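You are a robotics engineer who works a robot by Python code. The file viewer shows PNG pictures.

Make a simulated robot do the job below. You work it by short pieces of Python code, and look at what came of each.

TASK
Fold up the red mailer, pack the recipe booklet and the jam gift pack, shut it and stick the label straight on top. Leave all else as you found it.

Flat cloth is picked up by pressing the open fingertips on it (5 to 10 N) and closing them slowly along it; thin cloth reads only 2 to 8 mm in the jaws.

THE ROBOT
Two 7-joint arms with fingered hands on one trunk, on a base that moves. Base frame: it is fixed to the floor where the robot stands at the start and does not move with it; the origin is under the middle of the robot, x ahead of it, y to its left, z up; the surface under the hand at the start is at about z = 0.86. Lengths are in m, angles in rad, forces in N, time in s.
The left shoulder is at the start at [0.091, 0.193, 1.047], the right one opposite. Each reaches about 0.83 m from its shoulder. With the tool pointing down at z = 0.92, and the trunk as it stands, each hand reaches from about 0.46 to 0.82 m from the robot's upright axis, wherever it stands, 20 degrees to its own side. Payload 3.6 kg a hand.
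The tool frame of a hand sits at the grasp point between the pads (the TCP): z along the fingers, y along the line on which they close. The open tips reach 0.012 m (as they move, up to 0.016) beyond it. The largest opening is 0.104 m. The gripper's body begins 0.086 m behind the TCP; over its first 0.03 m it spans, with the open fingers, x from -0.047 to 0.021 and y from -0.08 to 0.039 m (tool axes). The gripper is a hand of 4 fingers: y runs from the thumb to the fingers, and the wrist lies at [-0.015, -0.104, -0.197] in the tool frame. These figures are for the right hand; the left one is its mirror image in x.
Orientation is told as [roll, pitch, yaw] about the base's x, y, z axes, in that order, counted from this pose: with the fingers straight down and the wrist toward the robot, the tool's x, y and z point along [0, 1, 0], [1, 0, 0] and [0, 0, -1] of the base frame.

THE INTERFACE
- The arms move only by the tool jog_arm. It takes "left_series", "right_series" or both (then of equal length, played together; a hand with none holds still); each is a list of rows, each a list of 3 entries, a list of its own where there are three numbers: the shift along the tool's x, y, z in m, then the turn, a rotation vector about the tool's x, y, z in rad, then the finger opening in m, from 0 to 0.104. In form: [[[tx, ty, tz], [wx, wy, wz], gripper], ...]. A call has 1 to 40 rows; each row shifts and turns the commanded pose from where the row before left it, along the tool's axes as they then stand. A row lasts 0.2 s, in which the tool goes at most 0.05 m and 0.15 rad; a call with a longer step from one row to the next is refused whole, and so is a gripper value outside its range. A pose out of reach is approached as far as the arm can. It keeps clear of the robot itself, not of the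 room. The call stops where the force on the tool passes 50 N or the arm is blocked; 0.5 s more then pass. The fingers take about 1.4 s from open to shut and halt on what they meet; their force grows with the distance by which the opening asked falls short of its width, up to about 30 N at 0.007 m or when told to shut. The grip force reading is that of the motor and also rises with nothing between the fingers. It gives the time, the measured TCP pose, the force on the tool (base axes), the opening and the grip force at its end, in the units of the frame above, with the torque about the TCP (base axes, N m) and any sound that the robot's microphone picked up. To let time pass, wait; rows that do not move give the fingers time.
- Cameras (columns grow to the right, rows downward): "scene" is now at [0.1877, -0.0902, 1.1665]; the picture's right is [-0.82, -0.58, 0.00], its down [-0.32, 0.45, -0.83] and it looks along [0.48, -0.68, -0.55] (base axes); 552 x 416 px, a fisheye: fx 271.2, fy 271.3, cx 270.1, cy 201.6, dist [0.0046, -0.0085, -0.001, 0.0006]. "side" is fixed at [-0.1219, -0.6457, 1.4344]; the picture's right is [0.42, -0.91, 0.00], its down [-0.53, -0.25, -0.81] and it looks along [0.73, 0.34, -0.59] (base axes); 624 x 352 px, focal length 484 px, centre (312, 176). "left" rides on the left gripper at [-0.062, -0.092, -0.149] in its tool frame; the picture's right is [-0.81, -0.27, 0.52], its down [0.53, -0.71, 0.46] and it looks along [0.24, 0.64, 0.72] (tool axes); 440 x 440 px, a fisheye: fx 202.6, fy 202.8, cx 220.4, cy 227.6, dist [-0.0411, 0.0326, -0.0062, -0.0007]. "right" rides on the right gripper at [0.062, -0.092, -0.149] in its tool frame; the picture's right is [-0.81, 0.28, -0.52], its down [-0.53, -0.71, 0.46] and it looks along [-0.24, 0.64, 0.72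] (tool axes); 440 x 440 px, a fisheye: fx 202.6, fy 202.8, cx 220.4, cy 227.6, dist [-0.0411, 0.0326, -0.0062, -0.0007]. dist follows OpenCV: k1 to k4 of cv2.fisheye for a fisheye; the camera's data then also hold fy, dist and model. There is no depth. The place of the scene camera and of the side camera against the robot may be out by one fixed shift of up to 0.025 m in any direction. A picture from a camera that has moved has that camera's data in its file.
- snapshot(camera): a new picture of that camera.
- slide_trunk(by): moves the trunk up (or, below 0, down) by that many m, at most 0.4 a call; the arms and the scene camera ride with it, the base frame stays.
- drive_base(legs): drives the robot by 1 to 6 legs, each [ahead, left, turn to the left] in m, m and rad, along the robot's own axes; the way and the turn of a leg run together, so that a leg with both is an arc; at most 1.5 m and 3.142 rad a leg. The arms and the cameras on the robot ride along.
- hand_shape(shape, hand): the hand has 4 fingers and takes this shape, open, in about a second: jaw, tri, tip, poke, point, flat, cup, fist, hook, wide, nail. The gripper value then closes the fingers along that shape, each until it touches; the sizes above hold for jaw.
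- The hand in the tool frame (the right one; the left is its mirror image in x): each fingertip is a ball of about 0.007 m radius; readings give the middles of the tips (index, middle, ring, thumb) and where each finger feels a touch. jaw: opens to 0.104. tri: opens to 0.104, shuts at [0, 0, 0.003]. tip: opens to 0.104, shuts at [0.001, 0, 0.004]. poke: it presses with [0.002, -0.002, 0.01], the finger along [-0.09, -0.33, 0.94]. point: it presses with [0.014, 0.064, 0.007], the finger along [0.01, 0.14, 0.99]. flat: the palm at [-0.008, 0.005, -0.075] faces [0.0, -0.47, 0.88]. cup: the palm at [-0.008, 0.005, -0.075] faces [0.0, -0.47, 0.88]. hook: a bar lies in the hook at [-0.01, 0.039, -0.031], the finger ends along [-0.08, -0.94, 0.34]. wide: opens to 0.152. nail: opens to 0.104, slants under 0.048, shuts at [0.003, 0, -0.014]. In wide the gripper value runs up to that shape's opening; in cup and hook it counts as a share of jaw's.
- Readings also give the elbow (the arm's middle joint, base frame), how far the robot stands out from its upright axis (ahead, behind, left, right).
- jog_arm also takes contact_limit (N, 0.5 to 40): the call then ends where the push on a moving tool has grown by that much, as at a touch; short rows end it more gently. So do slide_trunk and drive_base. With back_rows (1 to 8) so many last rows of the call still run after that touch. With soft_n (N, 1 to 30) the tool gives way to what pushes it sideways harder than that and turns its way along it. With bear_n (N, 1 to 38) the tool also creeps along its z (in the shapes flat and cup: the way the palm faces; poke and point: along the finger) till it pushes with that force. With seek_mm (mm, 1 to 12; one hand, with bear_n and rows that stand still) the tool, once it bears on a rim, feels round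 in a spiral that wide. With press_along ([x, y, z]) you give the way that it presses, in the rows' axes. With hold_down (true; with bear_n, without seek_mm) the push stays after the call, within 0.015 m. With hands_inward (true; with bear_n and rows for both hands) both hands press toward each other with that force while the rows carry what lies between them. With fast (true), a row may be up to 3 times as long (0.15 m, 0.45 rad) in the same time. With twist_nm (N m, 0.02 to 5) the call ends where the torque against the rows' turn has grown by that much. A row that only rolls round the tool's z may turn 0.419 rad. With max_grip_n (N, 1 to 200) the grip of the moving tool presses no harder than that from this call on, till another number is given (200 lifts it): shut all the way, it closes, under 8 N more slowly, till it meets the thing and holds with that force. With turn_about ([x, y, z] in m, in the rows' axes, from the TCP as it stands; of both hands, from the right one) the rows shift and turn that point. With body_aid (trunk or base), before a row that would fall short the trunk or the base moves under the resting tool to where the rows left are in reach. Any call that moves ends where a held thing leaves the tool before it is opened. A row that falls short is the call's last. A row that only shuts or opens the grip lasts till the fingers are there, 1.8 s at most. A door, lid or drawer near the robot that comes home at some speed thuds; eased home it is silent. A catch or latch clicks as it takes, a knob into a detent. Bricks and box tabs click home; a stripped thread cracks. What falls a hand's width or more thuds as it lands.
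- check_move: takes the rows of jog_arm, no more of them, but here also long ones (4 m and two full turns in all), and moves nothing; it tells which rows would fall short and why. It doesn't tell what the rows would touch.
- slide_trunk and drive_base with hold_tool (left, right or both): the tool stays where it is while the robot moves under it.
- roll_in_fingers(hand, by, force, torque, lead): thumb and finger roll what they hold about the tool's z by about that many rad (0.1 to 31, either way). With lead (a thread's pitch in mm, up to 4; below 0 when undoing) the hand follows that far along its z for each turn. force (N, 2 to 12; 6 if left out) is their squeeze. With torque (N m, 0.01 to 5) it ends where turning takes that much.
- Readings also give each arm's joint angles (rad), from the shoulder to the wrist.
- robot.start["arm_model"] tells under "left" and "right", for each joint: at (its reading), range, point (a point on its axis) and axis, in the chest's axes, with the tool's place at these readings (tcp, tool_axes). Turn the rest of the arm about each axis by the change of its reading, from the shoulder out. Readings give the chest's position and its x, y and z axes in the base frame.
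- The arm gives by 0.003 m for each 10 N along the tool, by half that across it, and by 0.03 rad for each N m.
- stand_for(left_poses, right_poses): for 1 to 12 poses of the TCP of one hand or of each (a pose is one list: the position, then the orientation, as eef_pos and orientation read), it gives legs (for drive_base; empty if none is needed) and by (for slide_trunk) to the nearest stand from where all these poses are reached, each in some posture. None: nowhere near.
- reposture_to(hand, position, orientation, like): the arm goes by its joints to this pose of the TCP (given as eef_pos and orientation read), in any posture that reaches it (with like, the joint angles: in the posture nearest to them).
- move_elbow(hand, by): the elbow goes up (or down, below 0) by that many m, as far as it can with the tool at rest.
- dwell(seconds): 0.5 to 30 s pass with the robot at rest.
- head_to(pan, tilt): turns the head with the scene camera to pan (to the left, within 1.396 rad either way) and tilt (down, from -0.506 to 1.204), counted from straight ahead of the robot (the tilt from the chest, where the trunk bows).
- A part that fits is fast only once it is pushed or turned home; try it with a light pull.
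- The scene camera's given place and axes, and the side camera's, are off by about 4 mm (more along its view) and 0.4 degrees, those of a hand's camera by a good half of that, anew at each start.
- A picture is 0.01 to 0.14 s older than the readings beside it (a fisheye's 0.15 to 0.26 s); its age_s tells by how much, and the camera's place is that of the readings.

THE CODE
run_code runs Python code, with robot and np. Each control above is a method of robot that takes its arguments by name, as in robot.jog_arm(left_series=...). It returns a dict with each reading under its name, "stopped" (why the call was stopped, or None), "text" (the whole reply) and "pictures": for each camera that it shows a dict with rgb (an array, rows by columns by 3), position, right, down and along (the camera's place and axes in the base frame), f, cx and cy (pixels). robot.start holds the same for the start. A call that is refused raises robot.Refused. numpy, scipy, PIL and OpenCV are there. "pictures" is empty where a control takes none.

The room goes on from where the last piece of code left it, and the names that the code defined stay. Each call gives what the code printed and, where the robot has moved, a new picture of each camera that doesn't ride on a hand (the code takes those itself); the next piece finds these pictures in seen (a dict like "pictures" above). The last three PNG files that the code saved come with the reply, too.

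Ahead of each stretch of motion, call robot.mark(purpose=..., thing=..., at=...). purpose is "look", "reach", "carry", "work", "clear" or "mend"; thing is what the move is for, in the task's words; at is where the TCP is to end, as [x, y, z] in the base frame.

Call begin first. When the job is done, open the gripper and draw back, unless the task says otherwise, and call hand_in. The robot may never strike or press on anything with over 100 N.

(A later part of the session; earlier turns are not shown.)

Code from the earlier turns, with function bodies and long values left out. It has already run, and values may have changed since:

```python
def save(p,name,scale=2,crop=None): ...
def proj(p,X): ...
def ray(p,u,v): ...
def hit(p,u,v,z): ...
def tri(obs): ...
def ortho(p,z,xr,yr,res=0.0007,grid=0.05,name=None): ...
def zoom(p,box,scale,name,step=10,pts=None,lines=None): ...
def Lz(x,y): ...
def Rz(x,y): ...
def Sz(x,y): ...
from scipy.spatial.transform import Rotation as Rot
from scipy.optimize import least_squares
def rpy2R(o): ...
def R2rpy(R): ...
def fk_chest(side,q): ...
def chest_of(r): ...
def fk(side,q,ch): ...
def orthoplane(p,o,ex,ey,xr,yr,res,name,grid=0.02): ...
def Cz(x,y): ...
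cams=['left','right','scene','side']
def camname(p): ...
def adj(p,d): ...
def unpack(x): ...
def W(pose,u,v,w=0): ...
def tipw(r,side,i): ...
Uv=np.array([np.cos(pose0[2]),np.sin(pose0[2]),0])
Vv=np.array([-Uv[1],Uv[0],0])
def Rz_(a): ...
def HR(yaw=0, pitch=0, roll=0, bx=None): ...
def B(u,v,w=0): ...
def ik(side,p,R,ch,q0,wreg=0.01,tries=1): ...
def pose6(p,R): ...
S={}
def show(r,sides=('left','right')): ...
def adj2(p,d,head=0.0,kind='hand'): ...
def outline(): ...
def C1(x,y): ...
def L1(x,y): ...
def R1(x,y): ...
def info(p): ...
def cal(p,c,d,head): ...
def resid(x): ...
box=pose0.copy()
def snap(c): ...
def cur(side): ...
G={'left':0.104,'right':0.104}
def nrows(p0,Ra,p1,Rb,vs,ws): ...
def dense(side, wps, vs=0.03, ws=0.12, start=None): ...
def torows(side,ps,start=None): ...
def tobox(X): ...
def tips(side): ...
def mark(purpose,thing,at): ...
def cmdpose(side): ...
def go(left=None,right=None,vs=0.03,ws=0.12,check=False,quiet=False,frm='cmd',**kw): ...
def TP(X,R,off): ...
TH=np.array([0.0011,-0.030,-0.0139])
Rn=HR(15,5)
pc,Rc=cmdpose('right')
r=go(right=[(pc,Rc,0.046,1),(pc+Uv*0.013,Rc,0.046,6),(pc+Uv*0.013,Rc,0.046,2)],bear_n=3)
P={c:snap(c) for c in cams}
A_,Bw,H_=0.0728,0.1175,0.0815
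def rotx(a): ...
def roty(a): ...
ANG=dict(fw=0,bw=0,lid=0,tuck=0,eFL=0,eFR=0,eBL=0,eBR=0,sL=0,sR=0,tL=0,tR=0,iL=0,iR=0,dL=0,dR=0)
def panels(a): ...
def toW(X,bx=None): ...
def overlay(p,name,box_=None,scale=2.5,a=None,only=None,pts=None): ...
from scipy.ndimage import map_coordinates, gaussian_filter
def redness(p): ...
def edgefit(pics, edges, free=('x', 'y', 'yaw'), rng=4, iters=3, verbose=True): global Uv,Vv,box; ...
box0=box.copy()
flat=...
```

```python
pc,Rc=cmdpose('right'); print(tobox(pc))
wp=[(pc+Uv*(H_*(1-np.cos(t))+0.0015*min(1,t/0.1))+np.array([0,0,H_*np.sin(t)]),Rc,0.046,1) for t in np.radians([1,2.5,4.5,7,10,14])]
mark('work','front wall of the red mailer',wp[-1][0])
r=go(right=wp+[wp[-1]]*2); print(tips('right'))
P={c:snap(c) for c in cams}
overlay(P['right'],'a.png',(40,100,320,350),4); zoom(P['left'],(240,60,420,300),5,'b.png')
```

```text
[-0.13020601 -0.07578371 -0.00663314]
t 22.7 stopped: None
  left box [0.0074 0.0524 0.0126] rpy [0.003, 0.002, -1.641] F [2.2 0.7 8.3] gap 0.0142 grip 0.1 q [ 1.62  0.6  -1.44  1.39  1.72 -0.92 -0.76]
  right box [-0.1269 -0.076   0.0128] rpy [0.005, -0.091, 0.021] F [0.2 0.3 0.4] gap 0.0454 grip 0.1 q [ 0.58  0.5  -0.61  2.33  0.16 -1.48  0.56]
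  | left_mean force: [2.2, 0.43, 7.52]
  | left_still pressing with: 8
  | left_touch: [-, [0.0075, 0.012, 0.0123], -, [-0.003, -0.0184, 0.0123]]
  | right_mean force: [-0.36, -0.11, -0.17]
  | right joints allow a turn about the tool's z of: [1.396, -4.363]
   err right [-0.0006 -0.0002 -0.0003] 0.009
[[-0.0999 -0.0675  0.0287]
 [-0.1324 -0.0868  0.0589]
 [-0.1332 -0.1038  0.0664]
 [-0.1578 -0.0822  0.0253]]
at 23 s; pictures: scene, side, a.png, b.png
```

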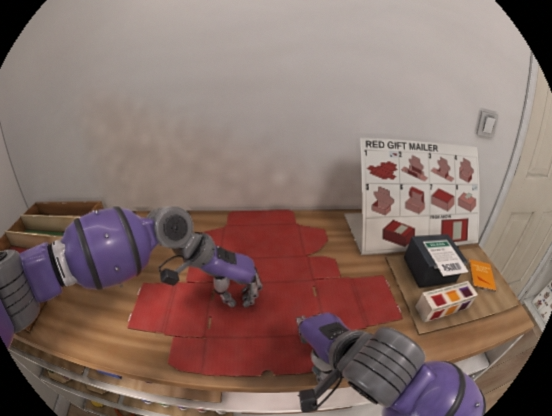

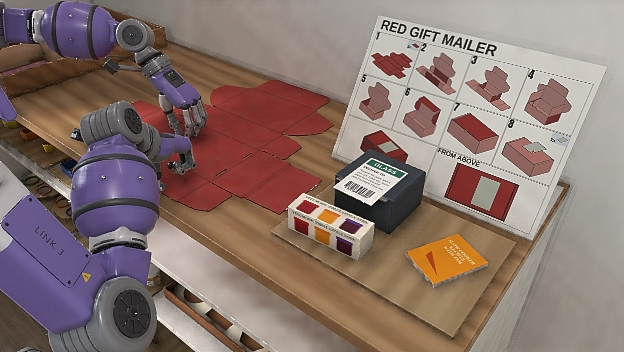

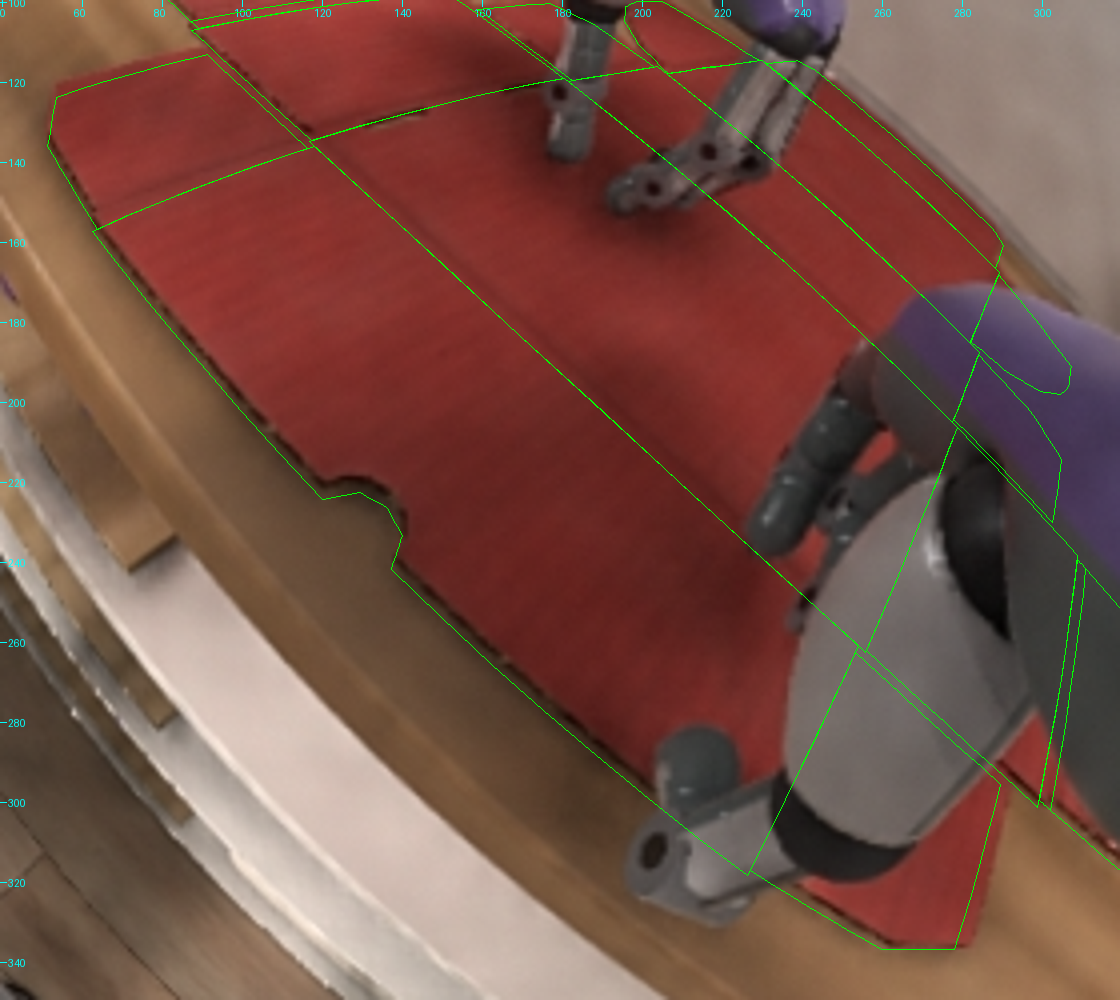

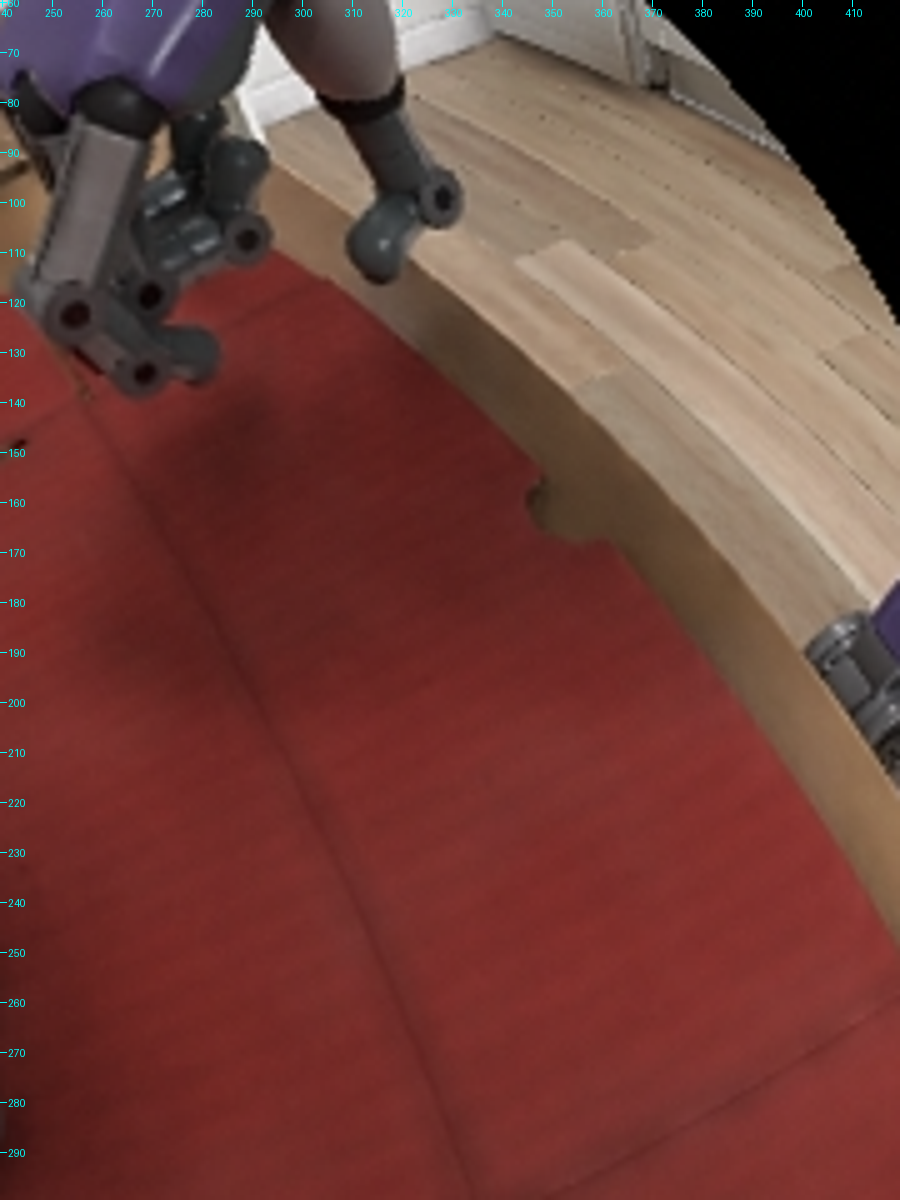

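```python
edgefit([P['scene'],P['side'],P['left'],P['right']],flat,free=('x','y','yaw','fw'),rng=5); print(ANG['fw']); ANG['fw']=0
Rn=HR(12,8)
mark('mend','front wall of the red mailer',TP(B(-0.168,-0.075,0.009),Rn,[0,-0.037,-0.009]))
r=go(right=[(TP(B(-0.169,-0.075,0.02),Rn,[0,-0.037,-0.009]),Rn,0.060,3)]); print(r['right_fingertips'],tips('right'))
P={c:snap(c) for c in cams}
zoom(P['left'],(260,70,380,190),8,'a.png'); zoom(P['right'],(170,250,270,350),8,'b.png')
```

```text
fit {'x': np.float64(0.02), 'y': np.float64(-0.04), 'yaw': np.float64(0.6), 'fw': np.float64(2.84)} n 314 rms 1.01 box [ 0.5855 -0.053  -0.2115  0.8628]
2.8378535032375924
t 23.8 stopped: None
  left box [0.0078 0.0525 0.0124] rpy [0.003, 0.002, -1.641] F [1.6 2.6 7.7] gap 0.015 grip 0.1 q [ 1.62  0.6  -1.44  1.39  1.72 -0.92 -0.76]
  right box [-0.1323 -0.0661  0.0164] rpy [0.003, -0.139, -0.002] F [-0.9  0.  -0.7] gap 0.0602 grip 0.1 q [ 0.54  0.48 -0.64  2.36  0.07 -1.46  0.59]
  | left_still pressing with: 8
  | left_touch: [-, [0.008, 0.0124, 0.0121], -, [-0.0037, -0.0181, 0.0127]]
  | right joints allow a turn about the tool's z of: [1.396, -4.538]
   err right [-0.0004  0.0011  0.0002] 0.003
[[0.0, 0.037, -0.0047], [-0.0089, -0.0036, -0.0467], [-0.0252, -0.0077, -0.0547], [0.0001, -0.0382, -0.0056]] [[-0.0971 -0.0586  0.0262]
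 [-0.1403 -0.077   0.0621]
 [-0.1419 -0.094   0.0694]
 [-0.1701 -0.074   0.0167]]
at 24 s; pictures: scene, side, a.png, b.png
```

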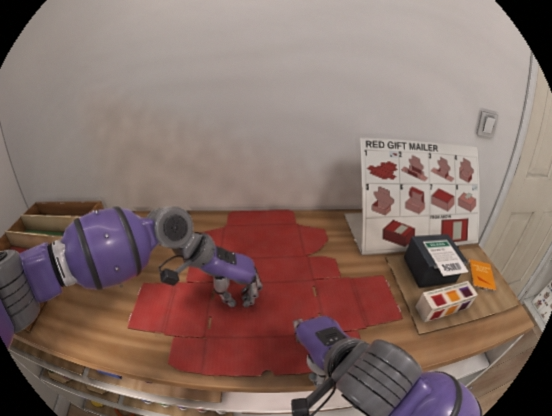

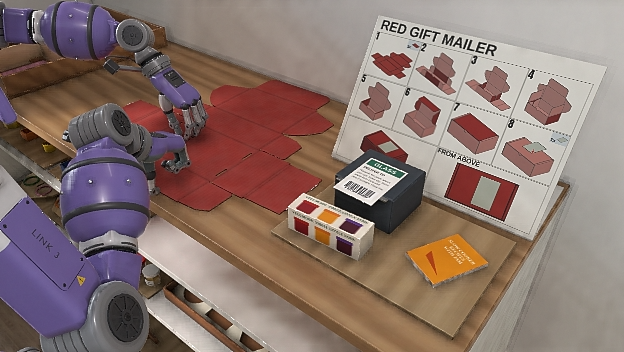

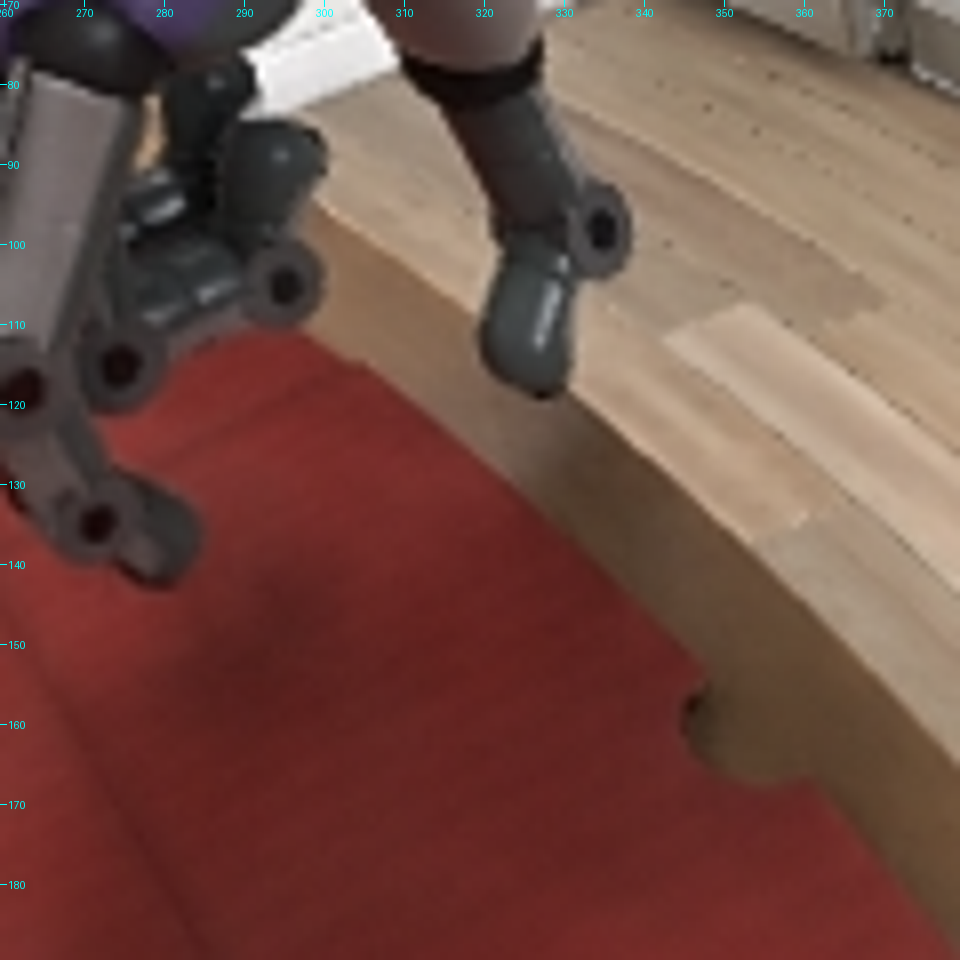

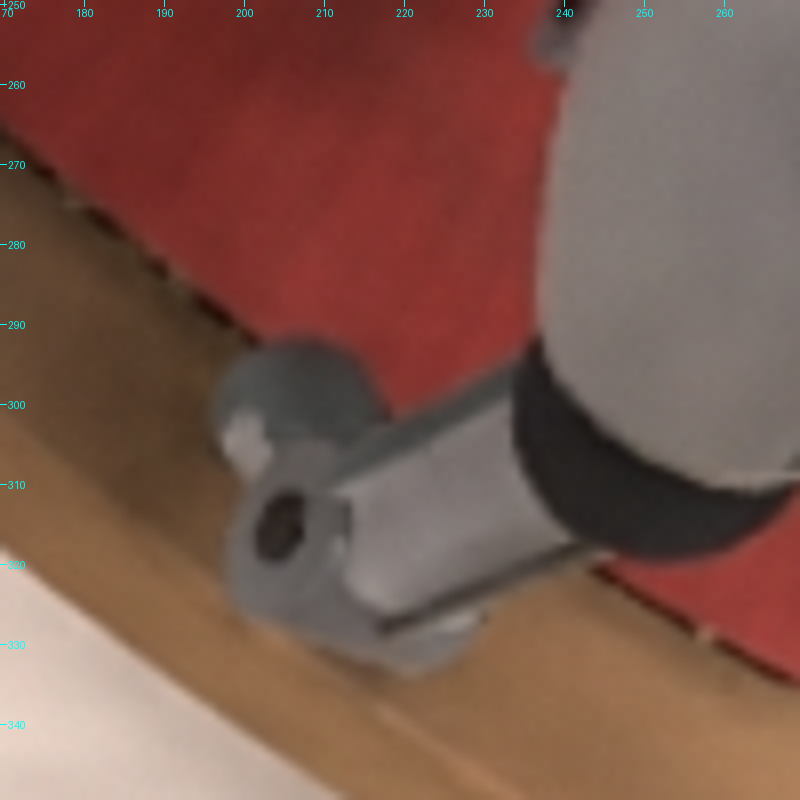

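```python
HIST=[]
def look():
    global P
    P={c:snap(c) for c in cams}; HIST.append((S['r']['time_s'],P,S['r'])); return P
look()
mark('work','red mailer',cur('left')[0])
r=robot.jog_arm(left_series=[[[0,0,0],[0,0,0],0.014]]*2,bear_n=16,hold_down=True); S['r']=r
TH=np.array(r['right_fingertips'][3])
mark('reach','front wall of the red mailer',TP(B(-0.166,-0.075,0.007),Rn,TH))
r=go(right=[(TP(B(-0.167,-0.075,0.0),Rn,TH),Rn,0.06,6)],contact_limit=2.5); print(tips('right'),r['right_fingertips'])
pc,Rc=cmdpose('right')
mark('work','front wall of the red mailer',pc+Uv*0.009)
r=go(right=[(pc,Rc,0.06,1),(pc+Uv*0.010,Rc,0.06,5),(pc+Uv*0.010,Rc,0.06,2)],bear_n=3); print(tips('right'),r['right_fingertips'])
look()
zoom(P['left'],(260,70,380,190),8,'a.png'); zoom(P['right'],(150,230,270,350),8,'b.png')
```

```text
t 26.1 stopped: stopped in row 6 (right hand): the force on the tool changed by as much as was asked; the commanded pose now lies on the row's line, as far along as the tool got
  left box [0.0081 0.0522 0.0125] rpy [0.004, 0.004, -1.642] F [ 1.9  2.7 16.2] gap 0.0151 grip 0.1 q [ 1.62  0.59 -1.44  1.39  1.71 -0.93 -0.76]
  right box [-0.1311 -0.0661  0.0078] rpy [0.003, -0.139, -0.002] F [-0.2  0.3 -0.4] gap 0.0602 grip 0.1 q [ 0.53  0.48 -0.64  2.34  0.06 -1.42  0.59]
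  | left_still pressing with: 16
  | left_touch: [-, -, -, [-0.0047, -0.0192, 0.012]]
  | right joints allow a turn about the tool's z of: [1.396, -4.538]
  | stopped in row 6 (right hand): the force on the tool changed by as much as was asked; the commanded pose now lies on the row's line, as far along as the tool got
   err right [-0.0019  0.001   0.008 ] 0.003
[[-0.0959 -0.0586  0.0176]
 [-0.139  -0.077   0.0535]
 [-0.1407 -0.0941  0.0608]
 [-0.1689 -0.0741  0.0081]] [[0.0, 0.037, -0.0047], [-0.0089, -0.0036, -0.0467], [-0.0252, -0.0077, -0.0547], [0.0001, -0.0382, -0.0056]]
t 28.2 stopped: None
  left box [0.0076 0.0521 0.0122] rpy [0.004, 0.004, -1.642] F [ 1.2  1.3 15.6] gap 0.0161 grip 0.2 q [ 1.62  0.59 -1.44  1.39  1.71 -0.92 -0.76]
  right box [-0.1222 -0.066   0.007 ] rpy [0.007, -0.135, -0.002] F [-2.4  0.4  4. ] gap 0.0604 grip 0.0 q [ 0.56  0.47 -0.63  2.3   0.08 -1.42  0.58]
  | left_mean force: [1.99, 1.97, 16.06]
  | left_still pressing with: 16
  | left_touch: [[-0.0092, 0.0142, 0.0115], [0.0064, 0.0107, 0.0126], -, [-0.0031, -0.0181, 0.0121]]
  | right_mean force: [-2.16, 0.48, 4.98]
  | right_touch: [-, -, -, [-0.0025, -0.0371, 0.0029]]
  | right joints allow a turn about the tool's z of: [1.396, -4.363]
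   err right [-0.0018  0.0008  0.0006] 0.008
[[-0.087  -0.0586  0.0166]
 [-0.1299 -0.0771  0.0527]
 [-0.1315 -0.0942  0.06  ]
 [-0.16   -0.074   0.0074]] [[0.0, 0.037, -0.0047], [-0.0089, -0.0036, -0.0467], [-0.0252, -0.0077, -0.0547], [0.0001, -0.0382, -0.0056]]
at 28 s; pictures: scene, side, a.png, b.png
```

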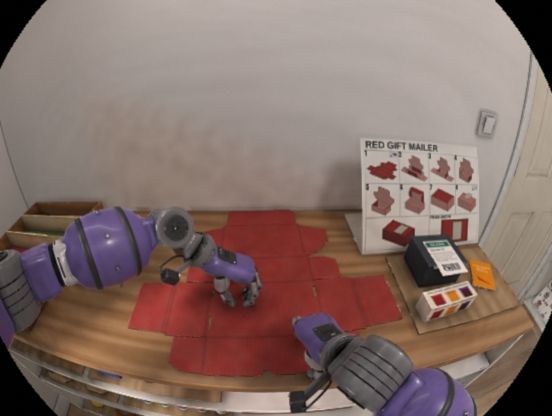

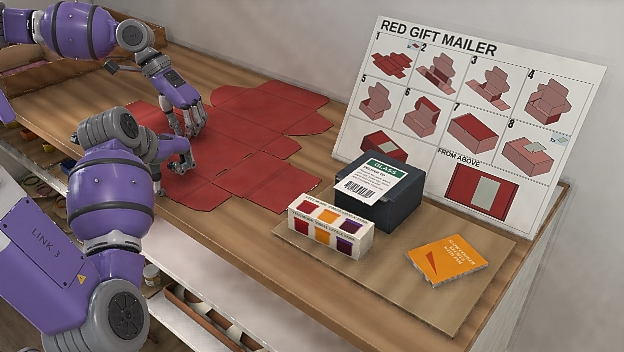

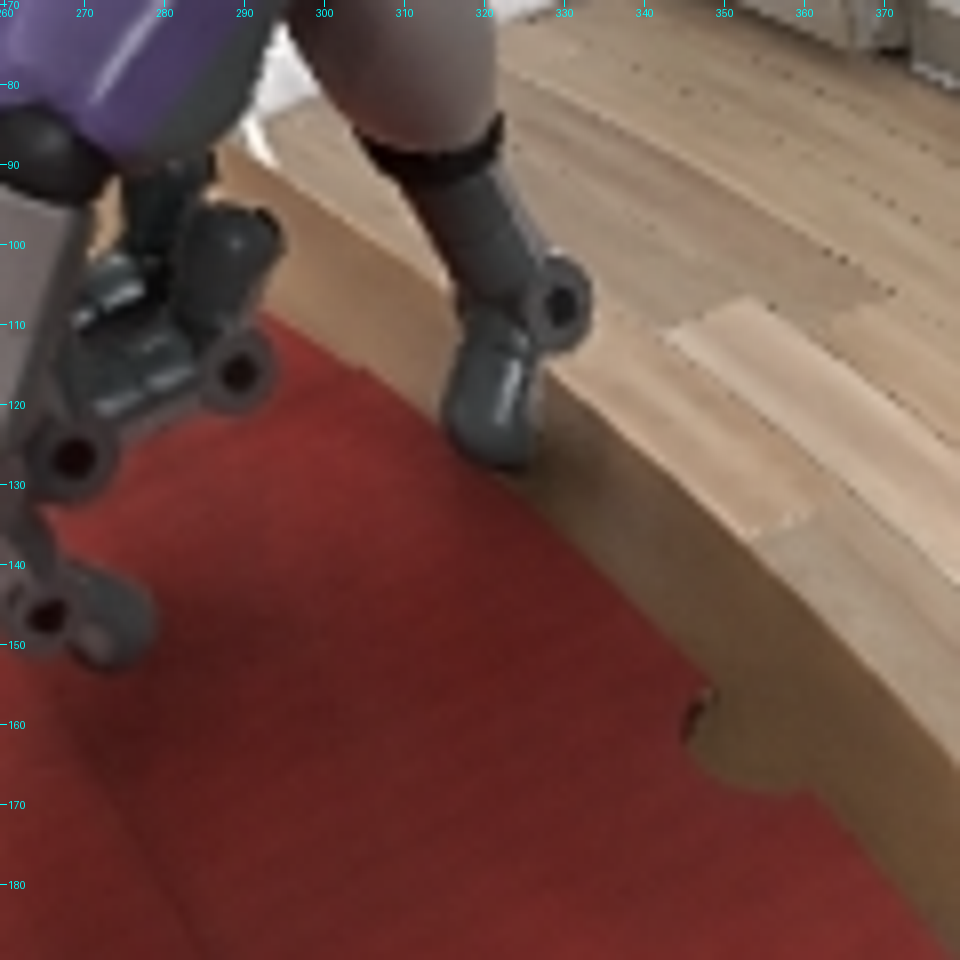

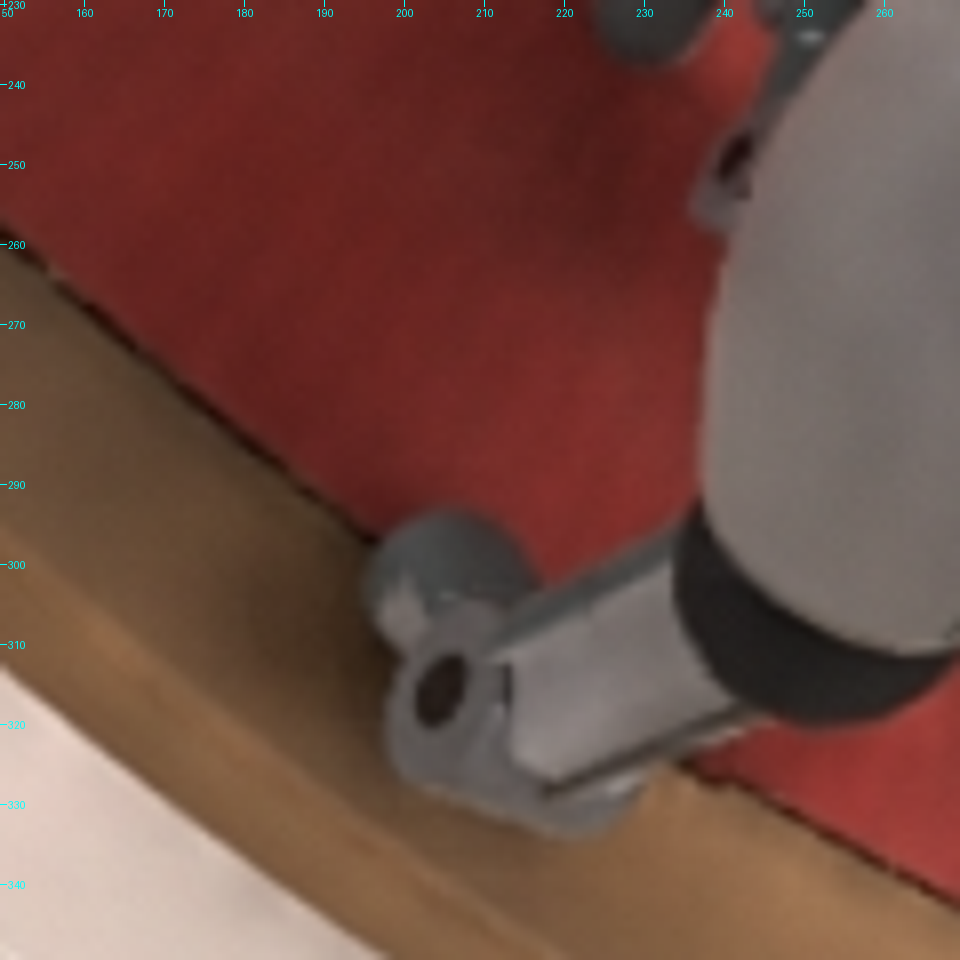

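```python
pc,Rc=cmdpose('right'); pm,_=cur('right'); print(tobox(pc),tobox(pm))
Zv=np.array([0,0,1.])
p0=pc.copy(); p0[2]=pm[2]+0.0003
wp=[(p0,Rc,0.06,1),(p0,Rc,0.06,4)]+[(p0+Uv*(H_*(1-np.cos(t)))+Zv*H_*np.sin(t),Rc,0.06,1) for t in np.radians([1,2,3.5,5,7,9,11.5,14,17,20])]
mark('work','front wall of the red mailer',wp[-1][0])
r=go(right=wp+[wp[-1]]*2,bear_n=5,press_along=[float(x) for x in Rc.T@Uv]); print(tips('right'),r['right_fingertips'])
look()
zoom(P['left'],(240,40,440,300),4,'a.png'); overlay(P['right'],'b.png',(40,100,320,350),4)
```

```text
[-0.11977221 -0.06636247  0.0051811 ] [-0.12221369 -0.06604171  0.007     ]
t 32.1 stopped: None
  left box [0.0074 0.051  0.0133] rpy [0.002, 0.003, -1.639] F [-0.2  1.4 15.9] gap 0.0134 grip 0.1 q [ 1.62  0.59 -1.44  1.39  1.71 -0.93 -0.76]
  right box [-0.1052 -0.0654  0.0359] rpy [0.004, -0.139, -0.003] F [ 0.2  0.2 -0.8] gap 0.0601 grip 0.1 q [ 0.64  0.44 -0.61  2.31  0.14 -1.51  0.56]
  | left_mean force: [-0.1, 0.37, 16.3]
  | left_still pressing with: 16
  | left_touch: [-, -, -, [-0.0034, -0.0198, 0.0113]]
  | right_mean force: [0.18, 0.17, -0.14]
  | right joints allow a turn about the tool's z of: [1.396, -4.363]
   err right [0.0097 0.0009 0.0007] 0.004
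[[-0.0699 -0.058   0.0457]
 [-0.1131 -0.0764  0.0816]
 [-0.1148 -0.0935  0.0889]
 [-0.1429 -0.0734  0.0362]] [[0.0, 0.037, -0.0047], [-0.0089, -0.0036, -0.0467], [-0.0252, -0.0077, -0.0547], [0.0001, -0.0382, -0.0056]]
at 32 s; pictures: scene, side, a.png, b.png
```

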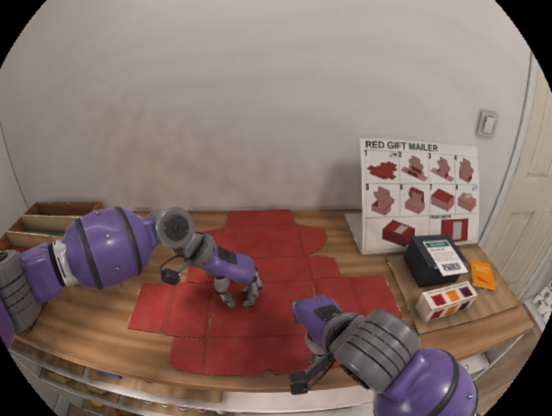

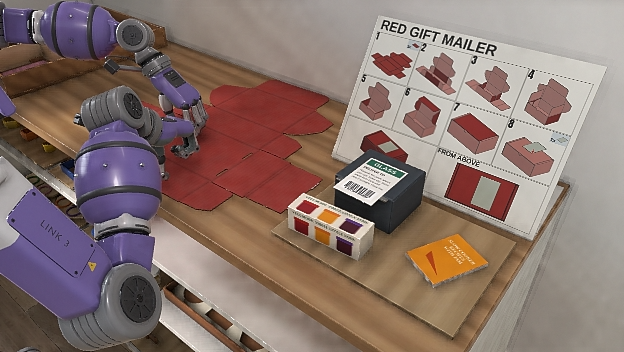

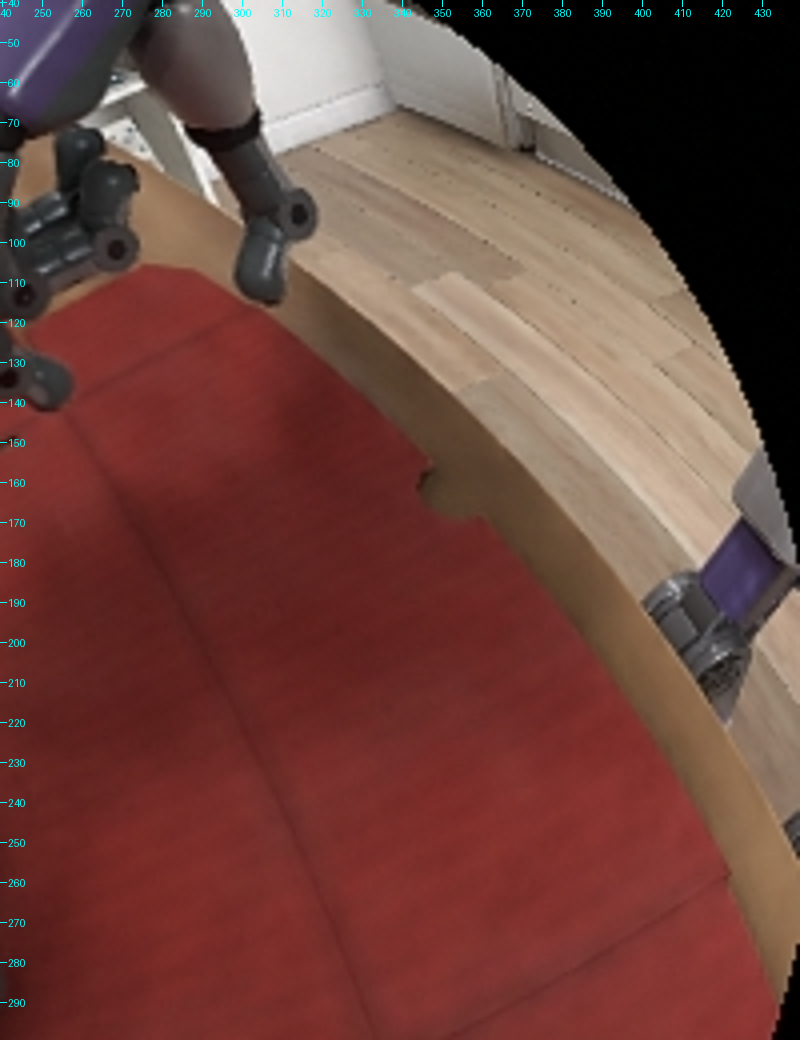

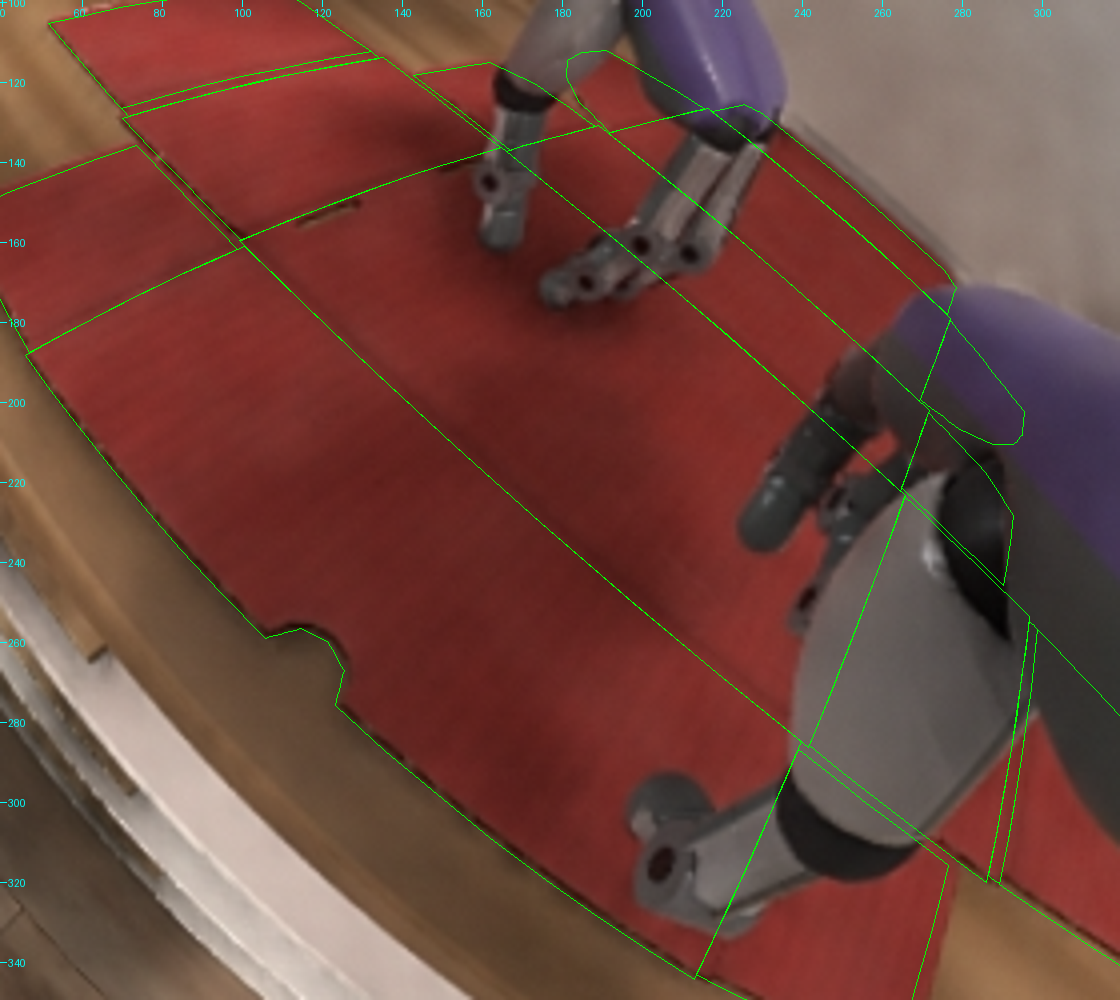

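```python
edgefit([P['scene'],P['side']],flat,rng=5)
pL,_=cur('left'); mark('carry','red mailer',pL-Rz_(box0[2])[:,0]*0.122)
r=robot.jog_arm(left_series=[[[0,0,0],[0,0,0],0.014]]*2,bear_n=8,hold_down=True); S['r']=r
r=robot.drive_base(legs=[[-0.122,0,0]]); show(r); print(r['robot x, y, heading'])
look()
pL2,_=cur('left'); box[:2]+=(pL2-pL)[:2]
edgefit([P['scene'],P['side']],flat,rng=6)
print(Rz_(-box0[2])@(B(0,0)-W(box0,0,0)))
overlay(P['scene'],'a.png',(110,170,430,400),4)
```

```text
fit {'x': np.float64(0.68), 'y': np.float64(-0.84), 'yaw': np.float64(0.6)} n 157 rms 0.49 box [ 0.5861 -0.0538 -0.2055  0.8628]
t 34.7 stopped: None
  left box [-0.1167  0.0578  0.0126] rpy [-0.001, -0.001, -1.644] F [-1.8  0.1  7.2] gap 0.017 grip 0.1 q [ 1.61  0.6  -1.44  1.39  1.72 -0.93 -0.76]
  right box [-0.228  -0.0608  0.0352] rpy [0.004, -0.139, -0.005] F [-0.5  0.2  0.5] gap 0.0601 grip 0.1 q [ 0.64  0.44 -0.61  2.31  0.14 -1.51  0.56]
  | left_touch: [[-0.0102, 0.0135, 0.0127], -, -, [-0.0023, -0.0181, 0.0117]]
[-0.0505, 0.1121, -0.258]
fit {'x': np.float64(1.47), 'y': np.float64(-5.44), 'yaw': np.float64(-0.96)} n 37 rms 1.53 box [ 0.4679 -0.028  -0.2151  0.8628]
[-0.11500428 -0.00362603  0.        ]
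at 35 s; pictures: scene, side, a.png
```

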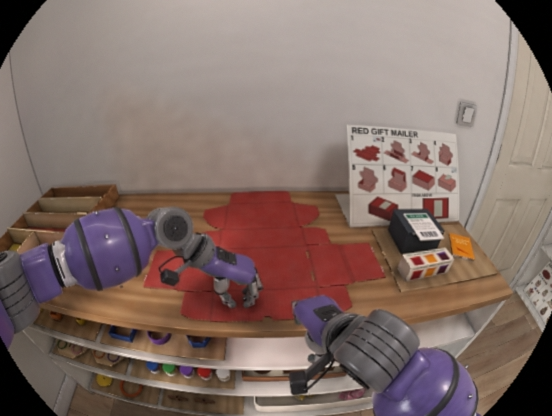

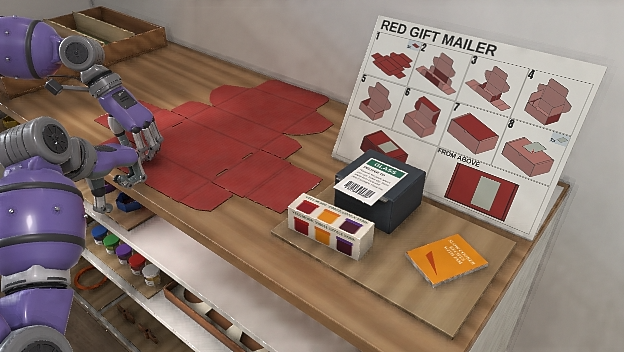

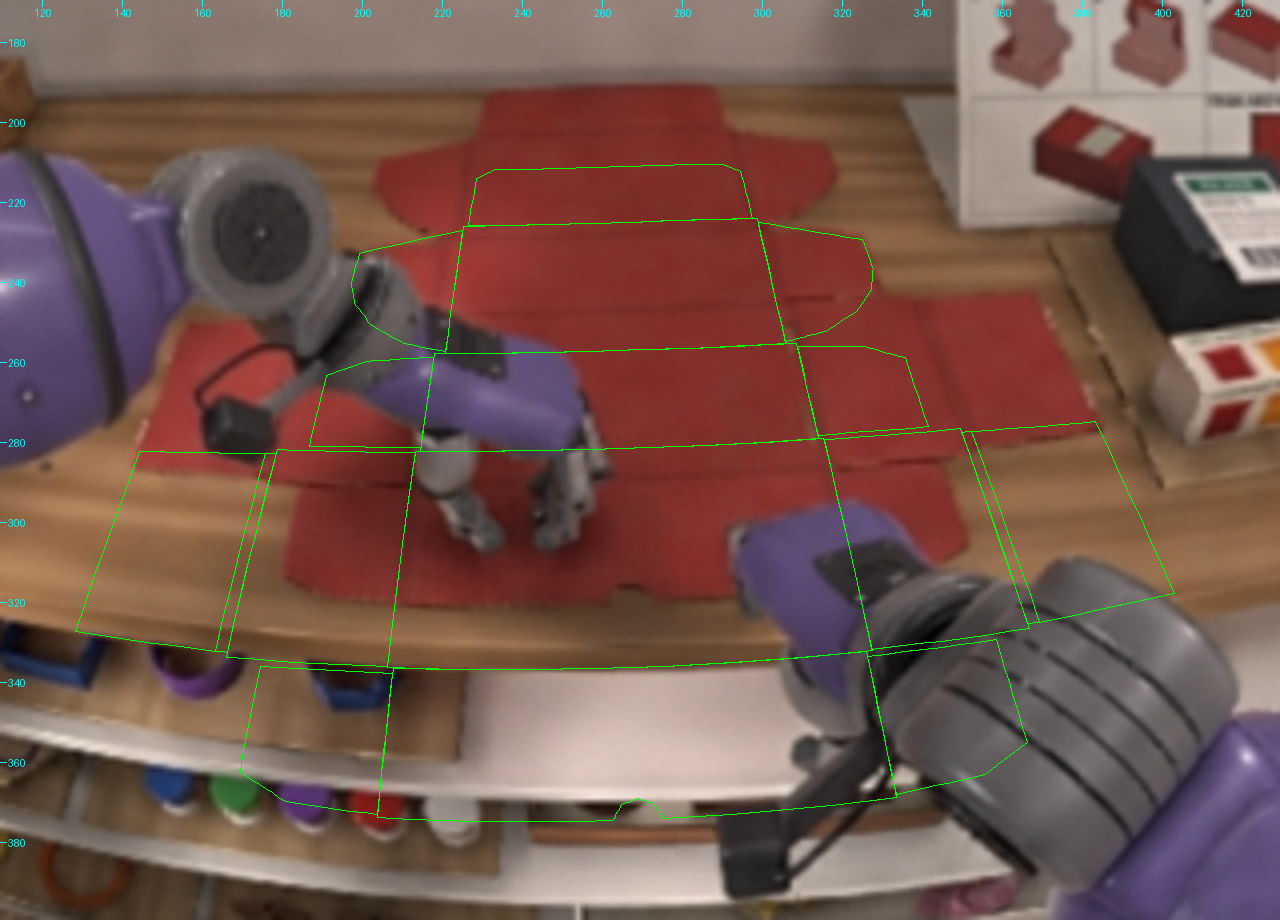

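```python
box[:]=[0.5861,-0.0538,-0.2055,0.8628]
edgefit([P['scene'],P['side']],flat,rng=5)
mark('mend','red mailer',B(-0.02,0.11,0.03))
r=go(left=[(B(-0.10,0.065,0.035),HR(-75),0.05,2),(B(-0.03,0.115,0.035),HR(-65),0.104)])
r=robot.hand_shape(shape='flat',hand='left'); S['r']=r; print(r['left_fingertips'],r['left_finger_gap']); print(tips('left'))
look()
zoom(P['scene'],(110,170,330,340),5,'a.png'); save(P['right'],'b.png',2.5); save(P['left'],'c.png',2)
```

```text
fit {'x': np.float64(0.48), 'y': np.float64(-0.13), 'yaw': np.float64(0.02)} n 188 rms 0.48 box [ 0.5866 -0.0539 -0.2053  0.8628]
t 36.2 stopped: None
  left box [-0.031   0.117   0.0346] rpy [0.001, 0.002, -1.337] F [ 0.4 -0.5 -0.2] gap 0.0971 grip 0.1 q [ 1.66  0.56 -1.36  1.11  1.7  -0.94 -0.7 ]
  right box [-0.2281 -0.0606  0.0351] rpy [0.004, -0.139, -0.005] F [ 0.3 -0.4 -0.5] gap 0.0601 grip 0.0 q [ 0.64  0.44 -0.61  2.31  0.14 -1.51  0.56]
  | left joints allow a turn about the tool's z of: [0.524, -2.618]
   err left [-0.001   0.002  -0.0004] 0.004
[[-0.0109, 0.0917, -0.0182], [0.01, 0.1005, -0.0148], [0.0314, 0.0962, -0.0215], [-0.0472, 0.0524, -0.044]] 0.0001
[[-0.0021  0.0289  0.0525]
 [ 0.0205  0.0298  0.0491]
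 [ 0.0381  0.0428  0.0559]
 [-0.0517  0.0489  0.0783]]
at 37 s; pictures: scene, side, a.png, b.png, c.png
```

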